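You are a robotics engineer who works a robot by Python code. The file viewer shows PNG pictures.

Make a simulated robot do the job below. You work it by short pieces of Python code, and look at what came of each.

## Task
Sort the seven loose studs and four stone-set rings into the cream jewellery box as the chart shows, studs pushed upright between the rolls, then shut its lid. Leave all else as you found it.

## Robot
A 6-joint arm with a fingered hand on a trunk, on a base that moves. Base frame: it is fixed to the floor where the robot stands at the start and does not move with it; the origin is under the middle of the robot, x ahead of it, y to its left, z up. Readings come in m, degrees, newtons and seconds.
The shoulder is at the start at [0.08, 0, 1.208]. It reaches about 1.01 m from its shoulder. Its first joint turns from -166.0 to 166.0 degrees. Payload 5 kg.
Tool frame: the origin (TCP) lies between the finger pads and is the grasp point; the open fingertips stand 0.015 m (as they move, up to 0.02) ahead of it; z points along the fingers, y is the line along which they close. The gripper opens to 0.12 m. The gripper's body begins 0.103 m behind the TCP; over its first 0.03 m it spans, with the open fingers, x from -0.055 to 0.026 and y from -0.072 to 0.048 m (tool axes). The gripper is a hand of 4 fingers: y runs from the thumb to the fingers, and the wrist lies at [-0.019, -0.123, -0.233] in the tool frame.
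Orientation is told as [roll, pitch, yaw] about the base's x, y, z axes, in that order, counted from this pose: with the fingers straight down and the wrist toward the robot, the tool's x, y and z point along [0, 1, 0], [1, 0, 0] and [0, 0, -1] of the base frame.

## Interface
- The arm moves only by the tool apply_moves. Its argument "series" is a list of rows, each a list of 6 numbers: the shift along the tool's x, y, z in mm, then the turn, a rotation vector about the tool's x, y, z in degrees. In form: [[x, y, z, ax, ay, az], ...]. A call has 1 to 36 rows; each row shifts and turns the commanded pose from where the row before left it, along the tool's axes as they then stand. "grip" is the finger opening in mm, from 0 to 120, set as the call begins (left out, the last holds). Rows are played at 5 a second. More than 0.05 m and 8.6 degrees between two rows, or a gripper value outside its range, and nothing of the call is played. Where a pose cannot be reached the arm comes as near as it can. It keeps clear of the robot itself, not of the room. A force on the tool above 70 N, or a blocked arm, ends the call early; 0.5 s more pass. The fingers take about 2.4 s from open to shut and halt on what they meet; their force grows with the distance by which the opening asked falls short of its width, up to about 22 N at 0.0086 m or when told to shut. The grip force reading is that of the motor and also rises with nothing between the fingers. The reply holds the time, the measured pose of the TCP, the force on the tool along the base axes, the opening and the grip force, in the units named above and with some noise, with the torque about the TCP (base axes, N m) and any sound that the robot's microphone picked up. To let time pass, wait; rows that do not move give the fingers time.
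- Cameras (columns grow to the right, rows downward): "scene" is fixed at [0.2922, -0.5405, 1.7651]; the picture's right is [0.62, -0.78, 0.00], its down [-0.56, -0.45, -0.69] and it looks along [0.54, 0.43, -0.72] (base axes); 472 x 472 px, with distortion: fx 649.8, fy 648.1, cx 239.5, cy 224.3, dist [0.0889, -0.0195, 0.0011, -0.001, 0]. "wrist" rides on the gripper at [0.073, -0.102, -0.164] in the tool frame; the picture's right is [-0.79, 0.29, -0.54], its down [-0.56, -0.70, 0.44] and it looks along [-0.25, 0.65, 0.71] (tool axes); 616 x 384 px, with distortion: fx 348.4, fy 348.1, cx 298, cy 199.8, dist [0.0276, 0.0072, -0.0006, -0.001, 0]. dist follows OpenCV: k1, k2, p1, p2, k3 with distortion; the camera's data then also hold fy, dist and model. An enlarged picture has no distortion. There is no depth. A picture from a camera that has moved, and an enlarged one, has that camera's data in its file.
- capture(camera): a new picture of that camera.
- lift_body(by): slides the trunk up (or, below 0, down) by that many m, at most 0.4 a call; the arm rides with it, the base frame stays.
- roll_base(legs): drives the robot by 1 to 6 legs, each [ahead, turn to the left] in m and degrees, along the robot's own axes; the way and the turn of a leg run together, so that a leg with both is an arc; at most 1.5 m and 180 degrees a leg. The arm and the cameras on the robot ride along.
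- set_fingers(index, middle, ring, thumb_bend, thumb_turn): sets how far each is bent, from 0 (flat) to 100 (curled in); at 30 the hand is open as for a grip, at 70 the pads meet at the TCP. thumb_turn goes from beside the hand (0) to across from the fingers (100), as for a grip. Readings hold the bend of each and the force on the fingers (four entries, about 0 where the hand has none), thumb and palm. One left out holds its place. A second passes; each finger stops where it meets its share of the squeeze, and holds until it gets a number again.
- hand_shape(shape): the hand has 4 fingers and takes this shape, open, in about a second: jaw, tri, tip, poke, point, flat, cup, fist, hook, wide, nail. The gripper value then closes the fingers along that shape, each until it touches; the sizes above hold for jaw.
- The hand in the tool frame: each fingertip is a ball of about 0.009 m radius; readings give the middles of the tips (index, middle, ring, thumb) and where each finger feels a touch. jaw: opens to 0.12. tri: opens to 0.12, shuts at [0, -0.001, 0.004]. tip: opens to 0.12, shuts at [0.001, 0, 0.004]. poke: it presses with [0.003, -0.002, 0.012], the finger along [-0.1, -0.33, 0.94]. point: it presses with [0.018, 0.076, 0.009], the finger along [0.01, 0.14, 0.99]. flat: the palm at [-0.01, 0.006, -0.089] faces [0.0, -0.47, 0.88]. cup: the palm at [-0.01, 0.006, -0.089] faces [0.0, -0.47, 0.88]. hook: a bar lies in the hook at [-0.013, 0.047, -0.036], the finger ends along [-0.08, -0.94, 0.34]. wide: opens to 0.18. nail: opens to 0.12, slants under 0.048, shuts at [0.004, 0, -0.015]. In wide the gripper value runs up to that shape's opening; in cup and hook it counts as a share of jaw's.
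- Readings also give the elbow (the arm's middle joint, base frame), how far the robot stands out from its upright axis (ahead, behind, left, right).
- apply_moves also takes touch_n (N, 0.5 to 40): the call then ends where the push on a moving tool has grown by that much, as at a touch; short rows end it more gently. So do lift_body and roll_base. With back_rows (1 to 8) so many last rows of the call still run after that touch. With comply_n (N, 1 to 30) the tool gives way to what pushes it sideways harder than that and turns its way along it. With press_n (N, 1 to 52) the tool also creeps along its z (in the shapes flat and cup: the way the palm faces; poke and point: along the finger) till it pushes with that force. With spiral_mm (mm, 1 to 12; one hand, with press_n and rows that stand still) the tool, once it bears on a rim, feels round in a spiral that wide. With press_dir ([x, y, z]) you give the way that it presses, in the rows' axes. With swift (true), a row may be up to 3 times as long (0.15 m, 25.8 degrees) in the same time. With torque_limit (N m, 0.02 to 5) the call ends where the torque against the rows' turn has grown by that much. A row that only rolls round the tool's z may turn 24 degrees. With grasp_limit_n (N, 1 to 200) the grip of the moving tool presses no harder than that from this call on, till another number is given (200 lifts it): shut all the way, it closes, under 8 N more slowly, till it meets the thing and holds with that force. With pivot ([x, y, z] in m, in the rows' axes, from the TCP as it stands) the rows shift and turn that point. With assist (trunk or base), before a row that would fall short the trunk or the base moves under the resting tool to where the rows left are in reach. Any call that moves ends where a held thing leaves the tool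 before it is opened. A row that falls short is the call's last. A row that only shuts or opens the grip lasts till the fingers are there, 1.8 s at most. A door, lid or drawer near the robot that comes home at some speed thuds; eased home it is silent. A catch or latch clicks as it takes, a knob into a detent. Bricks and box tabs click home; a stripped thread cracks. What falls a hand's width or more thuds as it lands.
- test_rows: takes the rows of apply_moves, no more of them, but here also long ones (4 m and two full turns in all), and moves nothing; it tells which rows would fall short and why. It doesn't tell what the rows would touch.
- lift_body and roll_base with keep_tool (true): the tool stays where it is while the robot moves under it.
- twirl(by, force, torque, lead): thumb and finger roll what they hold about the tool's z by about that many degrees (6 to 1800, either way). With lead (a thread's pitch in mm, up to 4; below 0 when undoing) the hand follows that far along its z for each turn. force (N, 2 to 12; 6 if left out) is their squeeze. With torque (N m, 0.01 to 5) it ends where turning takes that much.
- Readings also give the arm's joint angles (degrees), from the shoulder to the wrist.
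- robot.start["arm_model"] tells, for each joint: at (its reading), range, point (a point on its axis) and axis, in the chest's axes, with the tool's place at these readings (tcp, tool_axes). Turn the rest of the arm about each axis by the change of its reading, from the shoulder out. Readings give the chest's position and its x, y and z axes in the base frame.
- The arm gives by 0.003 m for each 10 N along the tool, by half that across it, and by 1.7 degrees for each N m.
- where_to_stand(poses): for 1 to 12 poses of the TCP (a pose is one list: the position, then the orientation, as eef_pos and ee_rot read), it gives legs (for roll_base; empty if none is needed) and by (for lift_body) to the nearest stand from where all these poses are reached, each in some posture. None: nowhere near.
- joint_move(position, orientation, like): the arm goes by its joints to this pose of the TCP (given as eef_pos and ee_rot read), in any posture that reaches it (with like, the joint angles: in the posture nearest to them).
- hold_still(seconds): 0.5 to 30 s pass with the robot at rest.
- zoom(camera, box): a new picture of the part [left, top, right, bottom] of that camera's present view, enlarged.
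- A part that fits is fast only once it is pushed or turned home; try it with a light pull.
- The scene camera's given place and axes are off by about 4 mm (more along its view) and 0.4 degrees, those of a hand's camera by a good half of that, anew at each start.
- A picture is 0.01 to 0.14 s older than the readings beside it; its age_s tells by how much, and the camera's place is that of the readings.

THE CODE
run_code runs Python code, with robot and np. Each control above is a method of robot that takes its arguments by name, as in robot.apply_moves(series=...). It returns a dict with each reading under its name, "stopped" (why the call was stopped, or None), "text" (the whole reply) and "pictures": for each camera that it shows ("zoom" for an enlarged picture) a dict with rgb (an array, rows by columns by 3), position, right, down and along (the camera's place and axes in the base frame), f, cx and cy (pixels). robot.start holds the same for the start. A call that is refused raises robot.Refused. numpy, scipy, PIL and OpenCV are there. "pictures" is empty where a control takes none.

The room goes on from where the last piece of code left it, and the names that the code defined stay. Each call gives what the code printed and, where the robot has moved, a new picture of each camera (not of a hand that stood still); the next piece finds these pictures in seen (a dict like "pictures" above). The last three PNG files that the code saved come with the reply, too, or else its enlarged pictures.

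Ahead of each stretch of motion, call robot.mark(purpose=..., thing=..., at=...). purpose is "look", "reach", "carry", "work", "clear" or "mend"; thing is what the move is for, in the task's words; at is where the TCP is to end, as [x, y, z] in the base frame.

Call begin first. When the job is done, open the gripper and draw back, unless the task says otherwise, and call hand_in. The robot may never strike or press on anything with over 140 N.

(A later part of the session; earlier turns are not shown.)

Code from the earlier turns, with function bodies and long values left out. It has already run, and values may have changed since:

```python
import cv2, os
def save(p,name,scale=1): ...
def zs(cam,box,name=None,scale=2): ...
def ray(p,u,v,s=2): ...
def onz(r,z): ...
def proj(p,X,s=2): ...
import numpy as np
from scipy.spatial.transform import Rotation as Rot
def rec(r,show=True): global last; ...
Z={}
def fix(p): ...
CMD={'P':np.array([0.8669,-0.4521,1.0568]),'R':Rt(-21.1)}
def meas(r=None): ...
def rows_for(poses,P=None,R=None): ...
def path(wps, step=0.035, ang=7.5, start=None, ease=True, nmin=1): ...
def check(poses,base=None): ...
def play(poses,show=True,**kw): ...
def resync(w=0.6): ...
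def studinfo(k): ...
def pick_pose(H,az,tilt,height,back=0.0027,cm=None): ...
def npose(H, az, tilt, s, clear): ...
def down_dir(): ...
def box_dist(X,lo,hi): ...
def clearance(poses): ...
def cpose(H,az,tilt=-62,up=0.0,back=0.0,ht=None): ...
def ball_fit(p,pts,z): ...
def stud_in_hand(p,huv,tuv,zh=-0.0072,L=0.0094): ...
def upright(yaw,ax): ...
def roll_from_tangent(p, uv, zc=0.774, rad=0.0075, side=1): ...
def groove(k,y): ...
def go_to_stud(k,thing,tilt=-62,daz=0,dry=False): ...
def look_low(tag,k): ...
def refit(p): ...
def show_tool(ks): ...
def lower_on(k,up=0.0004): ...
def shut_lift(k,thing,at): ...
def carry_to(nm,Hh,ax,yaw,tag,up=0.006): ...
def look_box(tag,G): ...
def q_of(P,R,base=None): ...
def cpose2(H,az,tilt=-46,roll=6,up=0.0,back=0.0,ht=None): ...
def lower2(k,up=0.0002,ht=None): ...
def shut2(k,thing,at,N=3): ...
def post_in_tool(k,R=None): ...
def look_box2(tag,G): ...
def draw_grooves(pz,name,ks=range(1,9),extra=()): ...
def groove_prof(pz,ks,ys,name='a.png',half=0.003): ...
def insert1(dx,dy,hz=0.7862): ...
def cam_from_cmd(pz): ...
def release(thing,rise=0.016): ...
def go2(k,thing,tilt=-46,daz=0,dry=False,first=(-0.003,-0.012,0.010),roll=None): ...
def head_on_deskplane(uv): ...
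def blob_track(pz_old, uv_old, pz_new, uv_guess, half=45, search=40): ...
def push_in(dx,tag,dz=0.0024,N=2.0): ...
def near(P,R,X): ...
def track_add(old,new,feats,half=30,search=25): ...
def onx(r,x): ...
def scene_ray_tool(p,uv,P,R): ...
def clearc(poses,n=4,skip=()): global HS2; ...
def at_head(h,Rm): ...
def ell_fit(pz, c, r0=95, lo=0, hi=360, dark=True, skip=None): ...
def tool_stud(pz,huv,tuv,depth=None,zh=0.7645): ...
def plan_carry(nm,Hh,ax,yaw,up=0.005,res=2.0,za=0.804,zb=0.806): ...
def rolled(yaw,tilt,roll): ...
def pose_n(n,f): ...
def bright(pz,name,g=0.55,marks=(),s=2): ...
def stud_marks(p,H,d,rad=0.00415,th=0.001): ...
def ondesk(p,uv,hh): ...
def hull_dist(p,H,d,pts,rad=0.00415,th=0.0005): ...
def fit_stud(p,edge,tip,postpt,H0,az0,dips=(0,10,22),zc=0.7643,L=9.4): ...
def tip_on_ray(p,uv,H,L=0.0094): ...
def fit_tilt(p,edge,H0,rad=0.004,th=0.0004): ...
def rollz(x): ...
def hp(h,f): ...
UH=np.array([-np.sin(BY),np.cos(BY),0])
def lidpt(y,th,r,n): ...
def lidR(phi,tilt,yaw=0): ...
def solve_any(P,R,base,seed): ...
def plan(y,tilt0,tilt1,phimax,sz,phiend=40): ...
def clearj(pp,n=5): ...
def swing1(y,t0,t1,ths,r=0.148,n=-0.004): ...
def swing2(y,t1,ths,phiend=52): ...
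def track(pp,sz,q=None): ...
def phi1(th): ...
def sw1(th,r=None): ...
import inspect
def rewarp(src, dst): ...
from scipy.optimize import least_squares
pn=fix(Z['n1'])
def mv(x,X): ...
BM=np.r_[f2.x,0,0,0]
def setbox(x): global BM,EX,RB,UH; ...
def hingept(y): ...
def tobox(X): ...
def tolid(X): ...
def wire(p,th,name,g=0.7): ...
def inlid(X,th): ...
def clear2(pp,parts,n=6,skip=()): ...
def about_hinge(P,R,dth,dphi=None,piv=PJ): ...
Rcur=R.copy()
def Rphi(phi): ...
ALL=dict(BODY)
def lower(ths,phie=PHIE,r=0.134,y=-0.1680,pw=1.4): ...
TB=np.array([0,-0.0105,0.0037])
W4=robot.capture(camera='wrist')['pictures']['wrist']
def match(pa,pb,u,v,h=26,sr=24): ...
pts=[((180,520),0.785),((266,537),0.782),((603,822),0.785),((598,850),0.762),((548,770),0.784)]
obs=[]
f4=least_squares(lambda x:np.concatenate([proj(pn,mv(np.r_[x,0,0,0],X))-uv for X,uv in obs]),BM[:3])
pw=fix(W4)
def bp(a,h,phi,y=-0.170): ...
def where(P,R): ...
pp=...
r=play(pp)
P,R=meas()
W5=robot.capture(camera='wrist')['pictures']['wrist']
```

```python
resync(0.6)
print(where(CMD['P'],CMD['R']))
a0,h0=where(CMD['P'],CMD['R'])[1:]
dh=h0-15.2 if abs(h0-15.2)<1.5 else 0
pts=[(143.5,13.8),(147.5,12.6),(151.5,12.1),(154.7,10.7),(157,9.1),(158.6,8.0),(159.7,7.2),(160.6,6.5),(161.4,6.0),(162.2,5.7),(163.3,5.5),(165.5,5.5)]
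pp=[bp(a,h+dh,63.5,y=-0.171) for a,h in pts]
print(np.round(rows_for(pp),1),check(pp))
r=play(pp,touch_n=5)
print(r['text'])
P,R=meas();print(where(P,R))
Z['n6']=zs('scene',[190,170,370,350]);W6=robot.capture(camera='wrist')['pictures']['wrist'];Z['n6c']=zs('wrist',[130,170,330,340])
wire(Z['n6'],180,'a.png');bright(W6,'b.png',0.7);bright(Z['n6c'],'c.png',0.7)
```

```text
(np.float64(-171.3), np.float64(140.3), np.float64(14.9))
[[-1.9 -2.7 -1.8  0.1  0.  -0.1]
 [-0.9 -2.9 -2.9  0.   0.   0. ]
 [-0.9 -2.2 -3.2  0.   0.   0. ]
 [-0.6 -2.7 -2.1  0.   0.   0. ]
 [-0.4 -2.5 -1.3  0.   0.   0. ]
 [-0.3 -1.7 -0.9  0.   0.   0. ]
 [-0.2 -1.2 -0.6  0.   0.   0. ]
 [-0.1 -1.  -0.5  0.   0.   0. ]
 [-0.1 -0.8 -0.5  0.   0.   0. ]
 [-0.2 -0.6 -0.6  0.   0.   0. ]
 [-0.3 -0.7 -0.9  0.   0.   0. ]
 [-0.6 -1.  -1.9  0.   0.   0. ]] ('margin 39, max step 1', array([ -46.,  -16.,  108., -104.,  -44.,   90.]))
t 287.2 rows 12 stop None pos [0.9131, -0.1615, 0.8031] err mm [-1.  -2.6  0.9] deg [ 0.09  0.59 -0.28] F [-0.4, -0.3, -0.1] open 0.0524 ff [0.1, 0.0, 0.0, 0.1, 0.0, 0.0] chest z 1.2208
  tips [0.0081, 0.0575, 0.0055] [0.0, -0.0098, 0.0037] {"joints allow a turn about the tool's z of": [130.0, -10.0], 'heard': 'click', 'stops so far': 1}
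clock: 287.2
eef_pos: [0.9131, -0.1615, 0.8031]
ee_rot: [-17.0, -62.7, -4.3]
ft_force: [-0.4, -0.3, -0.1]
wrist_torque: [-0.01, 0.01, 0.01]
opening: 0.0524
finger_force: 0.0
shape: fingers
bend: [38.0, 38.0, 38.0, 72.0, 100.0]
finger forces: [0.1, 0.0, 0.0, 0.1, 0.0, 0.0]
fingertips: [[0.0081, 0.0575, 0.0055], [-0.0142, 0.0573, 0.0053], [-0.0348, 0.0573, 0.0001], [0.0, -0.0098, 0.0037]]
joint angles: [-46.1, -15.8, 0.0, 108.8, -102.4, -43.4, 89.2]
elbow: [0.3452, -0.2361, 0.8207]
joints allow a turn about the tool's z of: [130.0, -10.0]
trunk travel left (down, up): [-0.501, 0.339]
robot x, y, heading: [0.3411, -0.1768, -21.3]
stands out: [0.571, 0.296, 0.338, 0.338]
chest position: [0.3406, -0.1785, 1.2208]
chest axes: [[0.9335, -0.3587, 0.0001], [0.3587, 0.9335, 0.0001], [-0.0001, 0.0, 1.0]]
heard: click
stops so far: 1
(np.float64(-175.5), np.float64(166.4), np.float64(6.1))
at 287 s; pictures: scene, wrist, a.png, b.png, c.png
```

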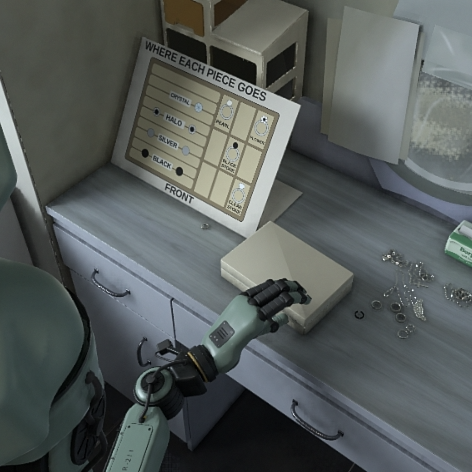

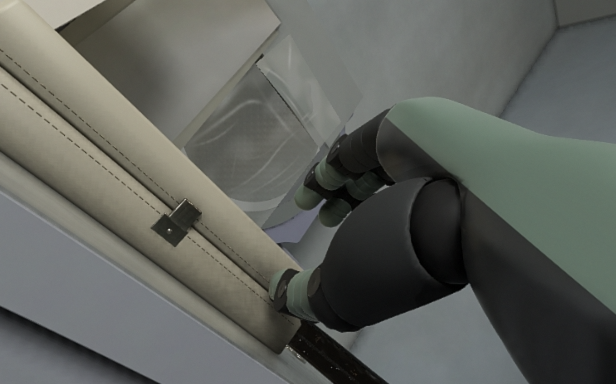

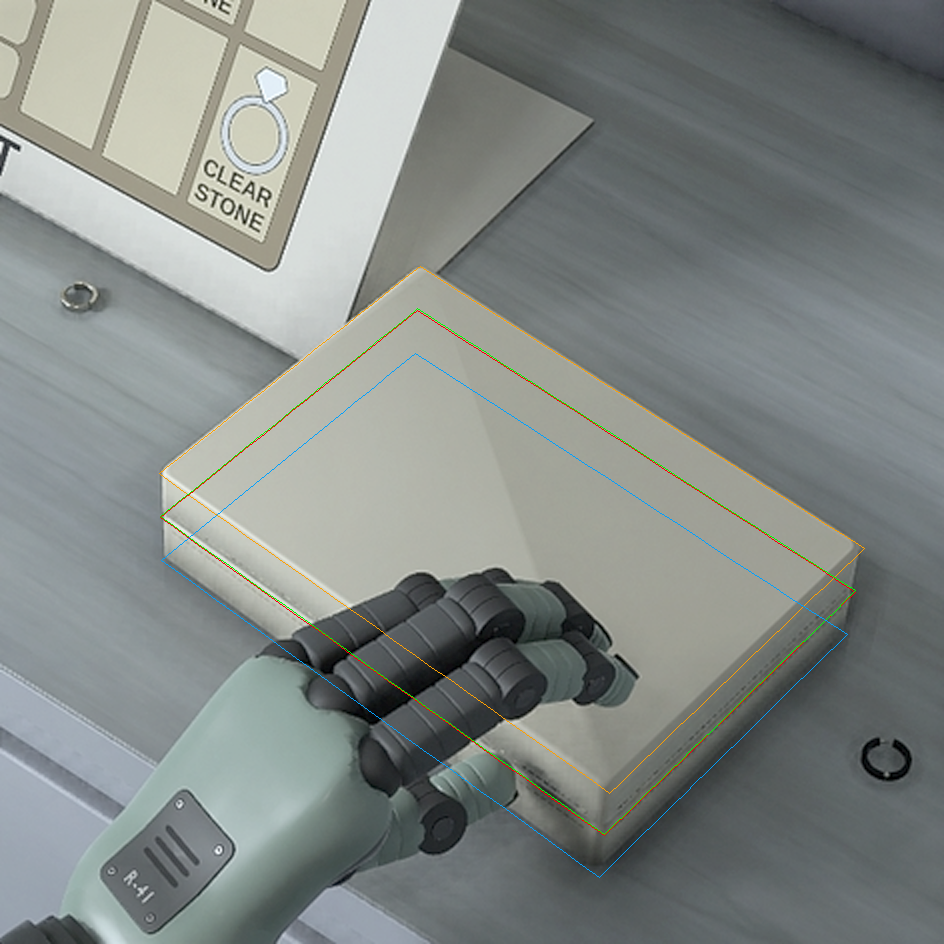

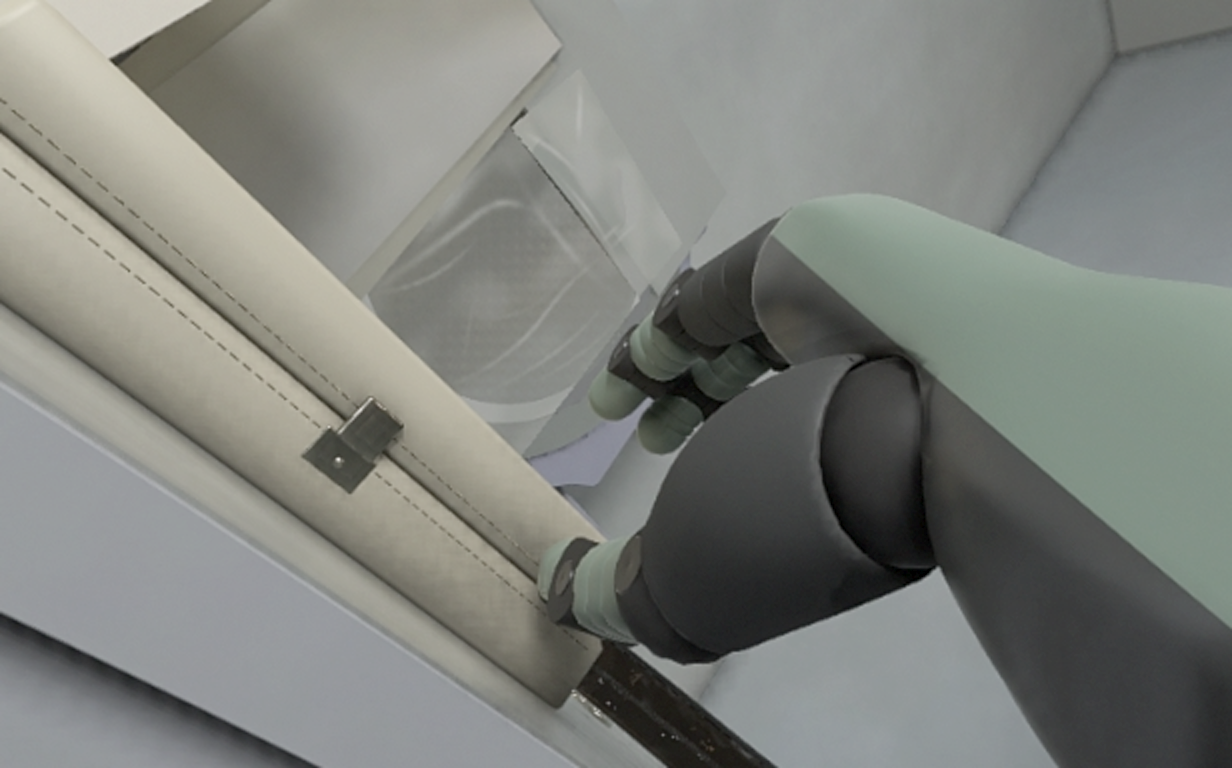

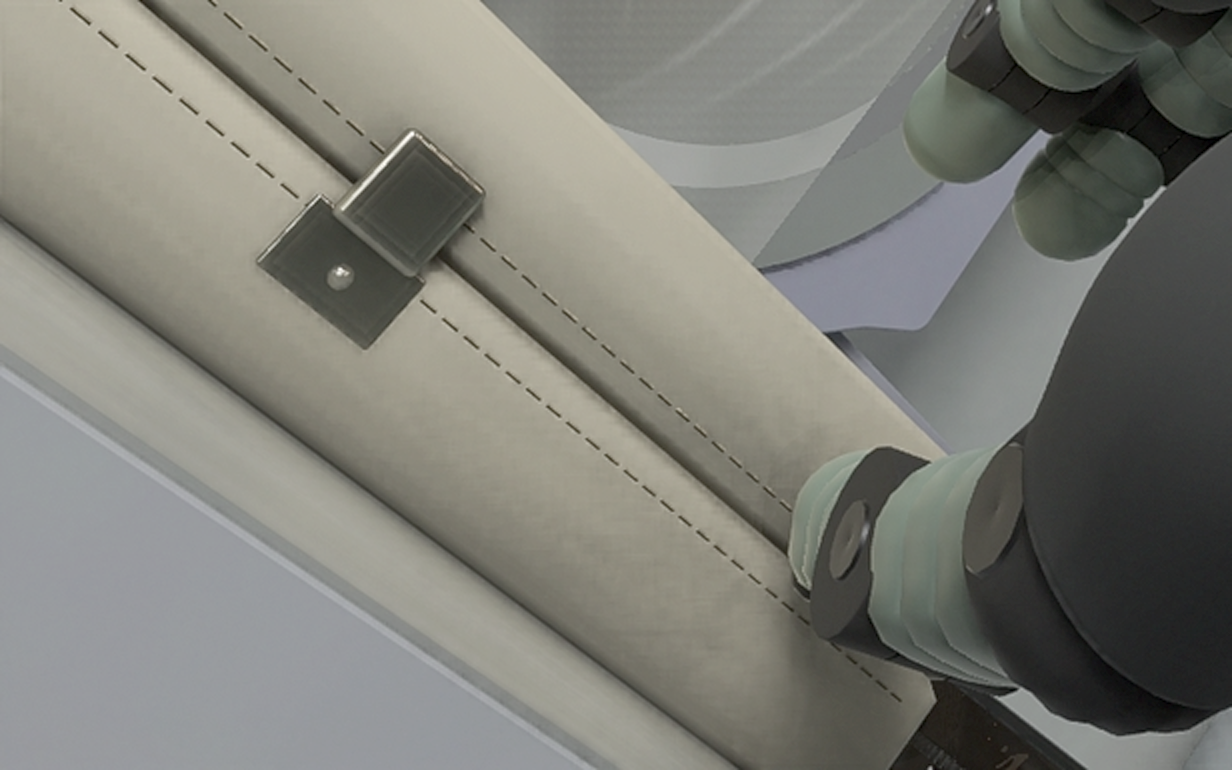

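```python
Z['n6d']=zs('wrist',[0,40,110,130]);bright(Z['n6d'],'a.png',0.7)
Z['n6e']=zs('scene',[290,265,360,345]);bright(Z['n6e'],'b.png',0.6)
resync(0.8)
P,R=CMD['P'],CMD['R']
wps=[(P+np.array([-0.016,0,0.03]),Rphi(62)),(P+np.array([-0.04,0.0,0.11]),Rphi(55)),(P+np.array([-0.075,0.0,0.21]),Rphi(45))]
ppc=path(wps,step=0.028)
print(np.round(rows_for(ppc),1),check(ppc),clear2(ppc,ALL,4))
print(robot.test_rows(series=rows_for(ppc))['text'])
```

```text
[[ -4.5   8.6 -12.7   0.5   0.1  -0.2]
 [ -7.4  17.8 -21.2   1.4   0.1  -0.5]
 [ -6.6  20.  -19.6   2.3   0.   -0.7]
 [ -6.7  19.9 -20.    2.3   0.   -0.7]
 [ -7.1  18.1 -21.3   2.5   0.   -0.7]
 [ -7.5  16.5 -22.4   2.6   0.   -0.8]
 [ -7.8  15.  -23.3   2.6   0.   -0.8]
 [ -6.5  10.8 -19.3   2.1   0.   -0.6]
 [ -3.3   4.9  -9.9   1.    0.   -0.3]] ('margin -7, max step 12', array([-53.,  -4., 154., -51., -78.,  11.])) [('nail/front', 18), ('ball/front', 19), ('nail/cells', 24), ('ball/cells', 25)]
would fall short: row 7, 8, 9 (row 7: joint 3 at its end (1 is at the shoulder); short by 0.01 m and 1.0 degrees; the last pose is in reach with the trunk moved by 0.1 m; with assist the robot looks for a place from which the rows are in reach)
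fingertips at the last pose, as now bent (base frame): [[0.884, -0.157, 1.048], [0.878, -0.177, 1.052], [0.869, -0.195, 1.06], [0.833, -0.16, 1.003]]
at 287 s; pictures: scene, wrist, a.png, b.png
```

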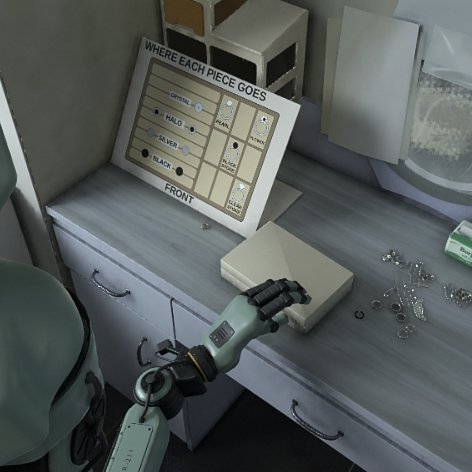

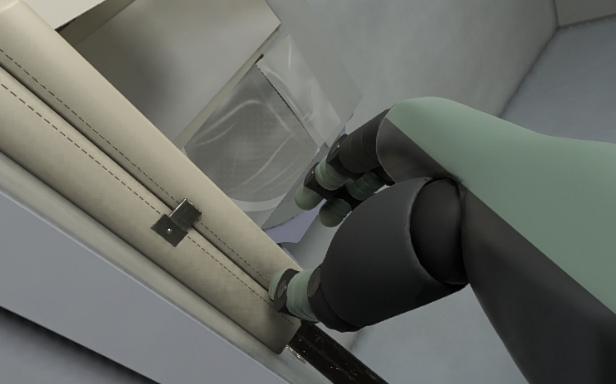

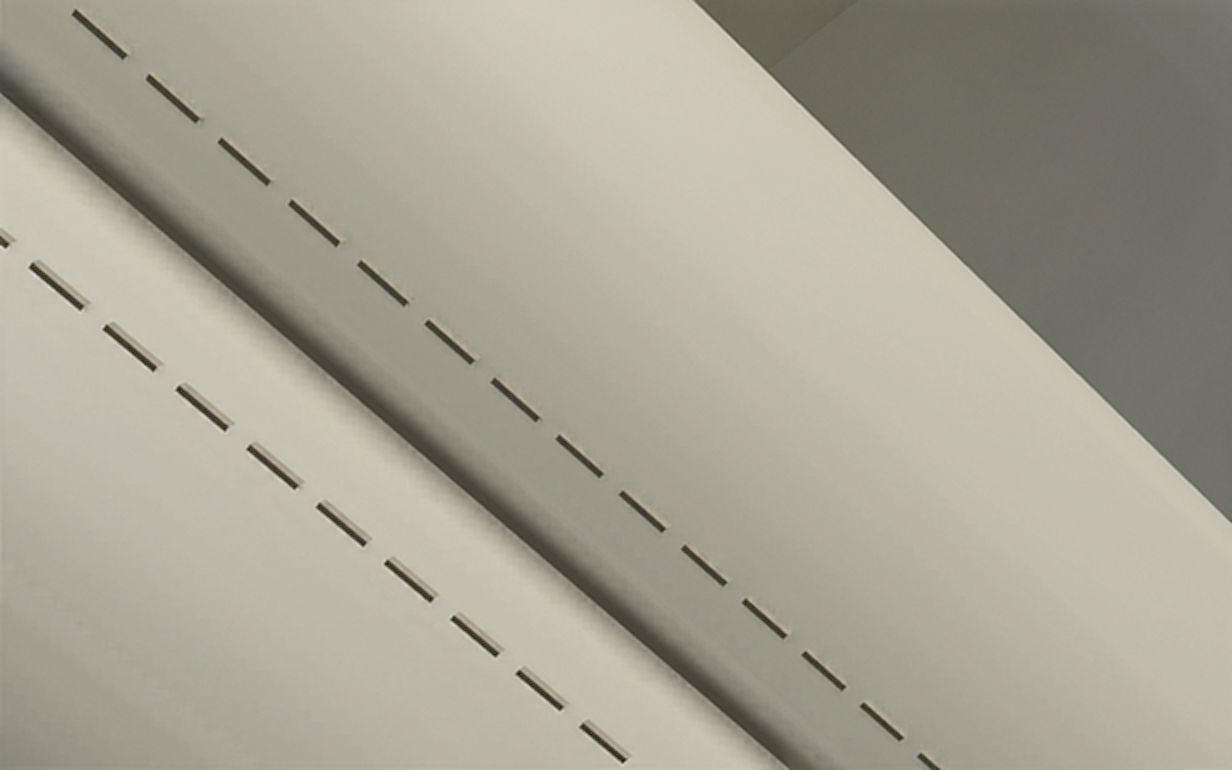

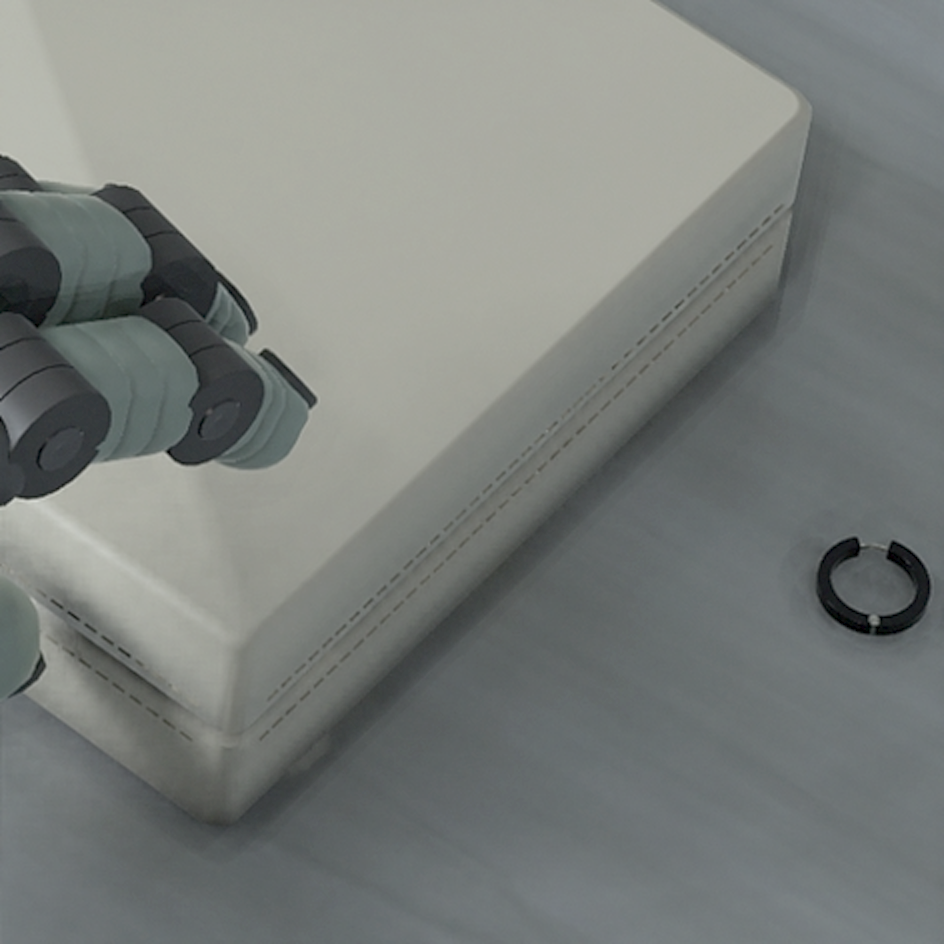

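```python
best=None
for dx,dz,ph in ((-0.06,0.17,63.5),(-0.05,0.17,60),(-0.04,0.17,60),(-0.04,0.15,63.5)):
    wps=[(P+np.array([-0.016,0,0.03]),Rphi(63.5)),(P+np.array([dx,0.0,dz]),Rphi(ph))]
    ppc=path(wps,step=0.028);c=check(ppc);t=robot.test_rows(series=rows_for(ppc))['text'];print(dx,dz,ph,c,t[:80])
    if best is None and 'fall short' not in t.split('\n')[0].replace('no row would fall short','') and c[0].startswith('margin') and int(c[0].split()[1].strip(','))>=5: best=ppc
assert best is not None
robot.mark(purpose='clear',thing='lid of the jewellery box',at=[float(v) for v in best[-1][0]])
r=play(best,grip=120)
print(r['bend'],r['shape'],r['opening'],r.get('heard'))
```

```text
-0.06 0.17 63.5 ('margin 7, max step 7', array([-53., -19., 140., -78., -50.,  51.])) would fall short: row 3, 4, 5, 6, 7 (row 3: the arm would meet the robot's body;
-0.05 0.17 60 ('margin 6, max step 9', array([-52., -16., 141., -70., -52.,  43.])) every row is in reach
fingertips at the last pose, as now bent (base frame): [[0
-0.04 0.17 60 ('margin 7, max step 9', array([-50., -15., 140., -69., -51.,  42.])) every row is in reach
fingertips at the last pose, as now bent (base frame): [[0
-0.04 0.15 63.5 ('margin 12, max step 7', array([-50., -18., 135., -79., -47.,  54.])) every row is in reach
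fingertips at the last pose, as now bent (base frame): [[0
t 288.8 rows 7 stop None pos [0.8805, -0.1611, 0.8743] err mm [ 16.8  -0.8 -98.9] deg [-0.33 -2.39  0.27] F [0.2, 0.2, 0.1] open 0.1137 ff [0.0, 0.1, 0.0, 0.1, 0.0, 0.0] chest z 1.2208
  tips [0.0083, 0.0687, 0.0035] [-0.0003, -0.0689, 0.0024] {'out of reach, approached as far as the arm can': "row 4 (row 4: the arm would meet the robot's body; short by 0.03 m and 1.0 degrees)", "joints allow a turn about the tool's z of": [110.0, 0.0], 'stops so far': 1}
[30.0, 30.0, 30.0, 34.0, 98.0] jaw 0.1137 None
at 289 s; pictures: scene, wrist
```

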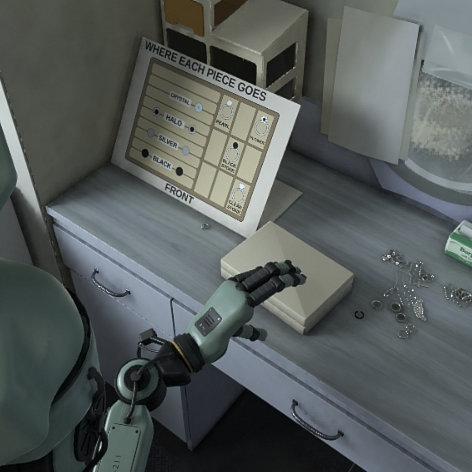

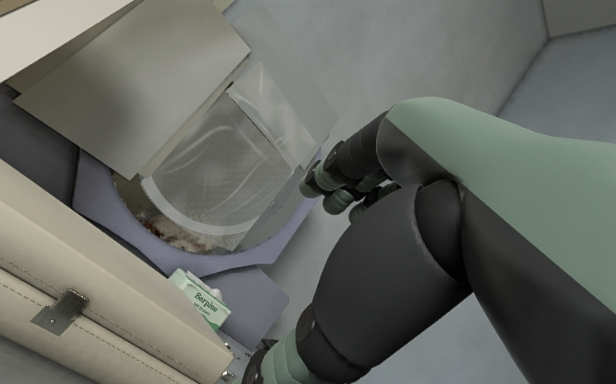

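```python
P,R=meas()
robot.mark(purpose='clear',thing='lid of the jewellery box',at=[float(P[0]),float(P[1]),float(P[2]+0.16)])
r=robot.lift_body(by=0.16);rec(r,False)
print(r['text'])
S=robot.capture(camera='scene')['pictures']['scene'];save(S,'b.png',2)
save(robot.start['pictures']['scene'],'a.png',2)
Z['end']=zs('scene',[190,190,460,400]);bright(Z['end'],'c.png',0.75)
```

```text
clock: 292.0
eef_pos: [0.8801, -0.1596, 1.0336]
ee_rot: [-17.3, -62.3, -3.5]
ft_force: [0.1, 0.6, 0.0]
wrist_torque: [0.01, 0.03, 0.02]
opening: 0.1137
finger_force: 0.1
shape: jaw
bend: [30.0, 30.0, 30.0, 34.0, 98.0]
finger forces: [0.1, 0.1, 0.1, 0.1, 0.0, 0.0]
fingertips: [[0.0083, 0.0687, 0.0035], [-0.0141, 0.0691, 0.0048], [-0.0352, 0.0683, 0.0007], [-0.0003, -0.0689, 0.0024]]
joint angles: [-49.2, -19.8, 0.0, 124.2, -90.0, -44.8, 71.7]
elbow: [0.3263, -0.255, 0.9863]
trunk travel left (down, up): [-0.661, 0.179]
robot x, y, heading: [0.3411, -0.1768, -21.3]
stands out: [0.546, 0.296, 0.338, 0.338]
chest position: [0.3407, -0.1773, 1.38]
chest axes: [[0.9334, -0.3587, -0.0001], [0.3587, 0.9334, 0.0], [0.0001, 0.0, 1.0]]
stops so far: 1
at 294 s; pictures: scene, wrist, b.png, a.png, c.png
```

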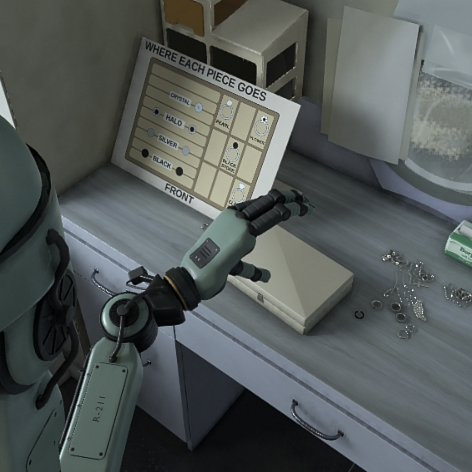

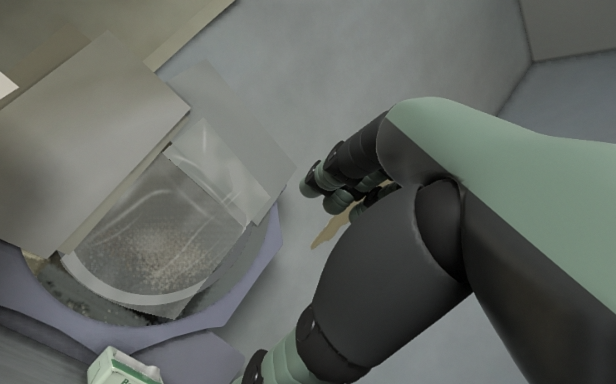

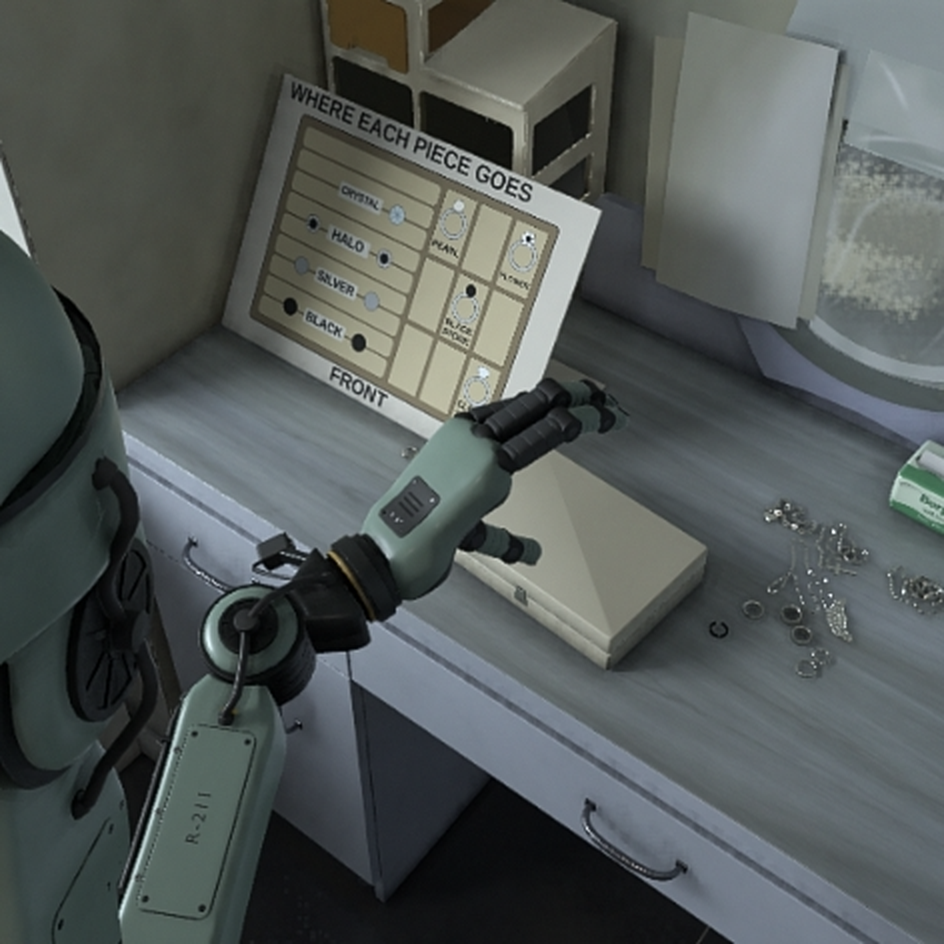

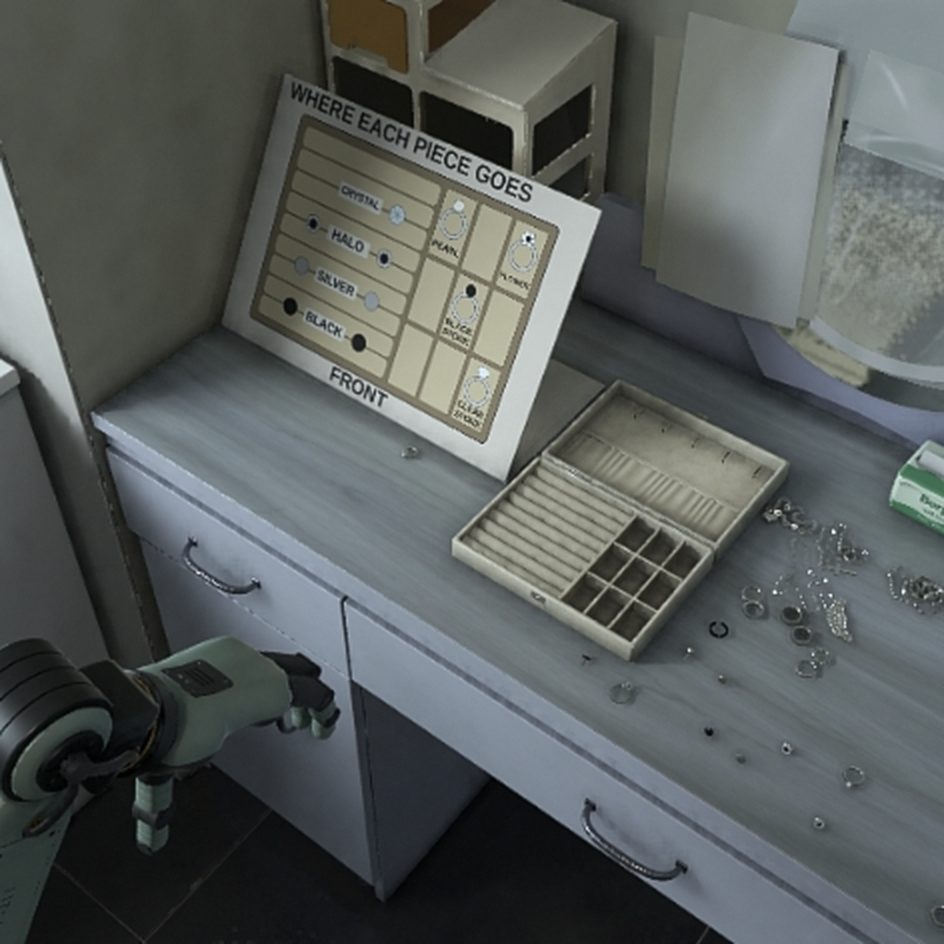

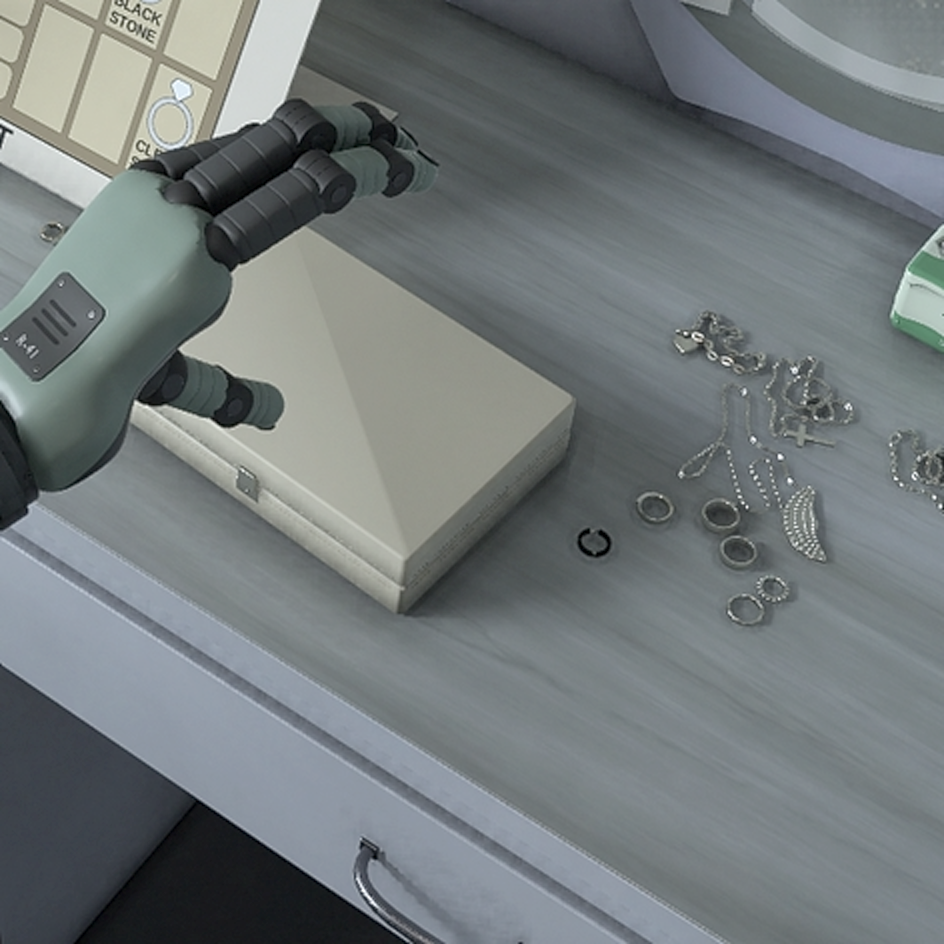

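Request:
hand_in()

```text
Handed in.
```

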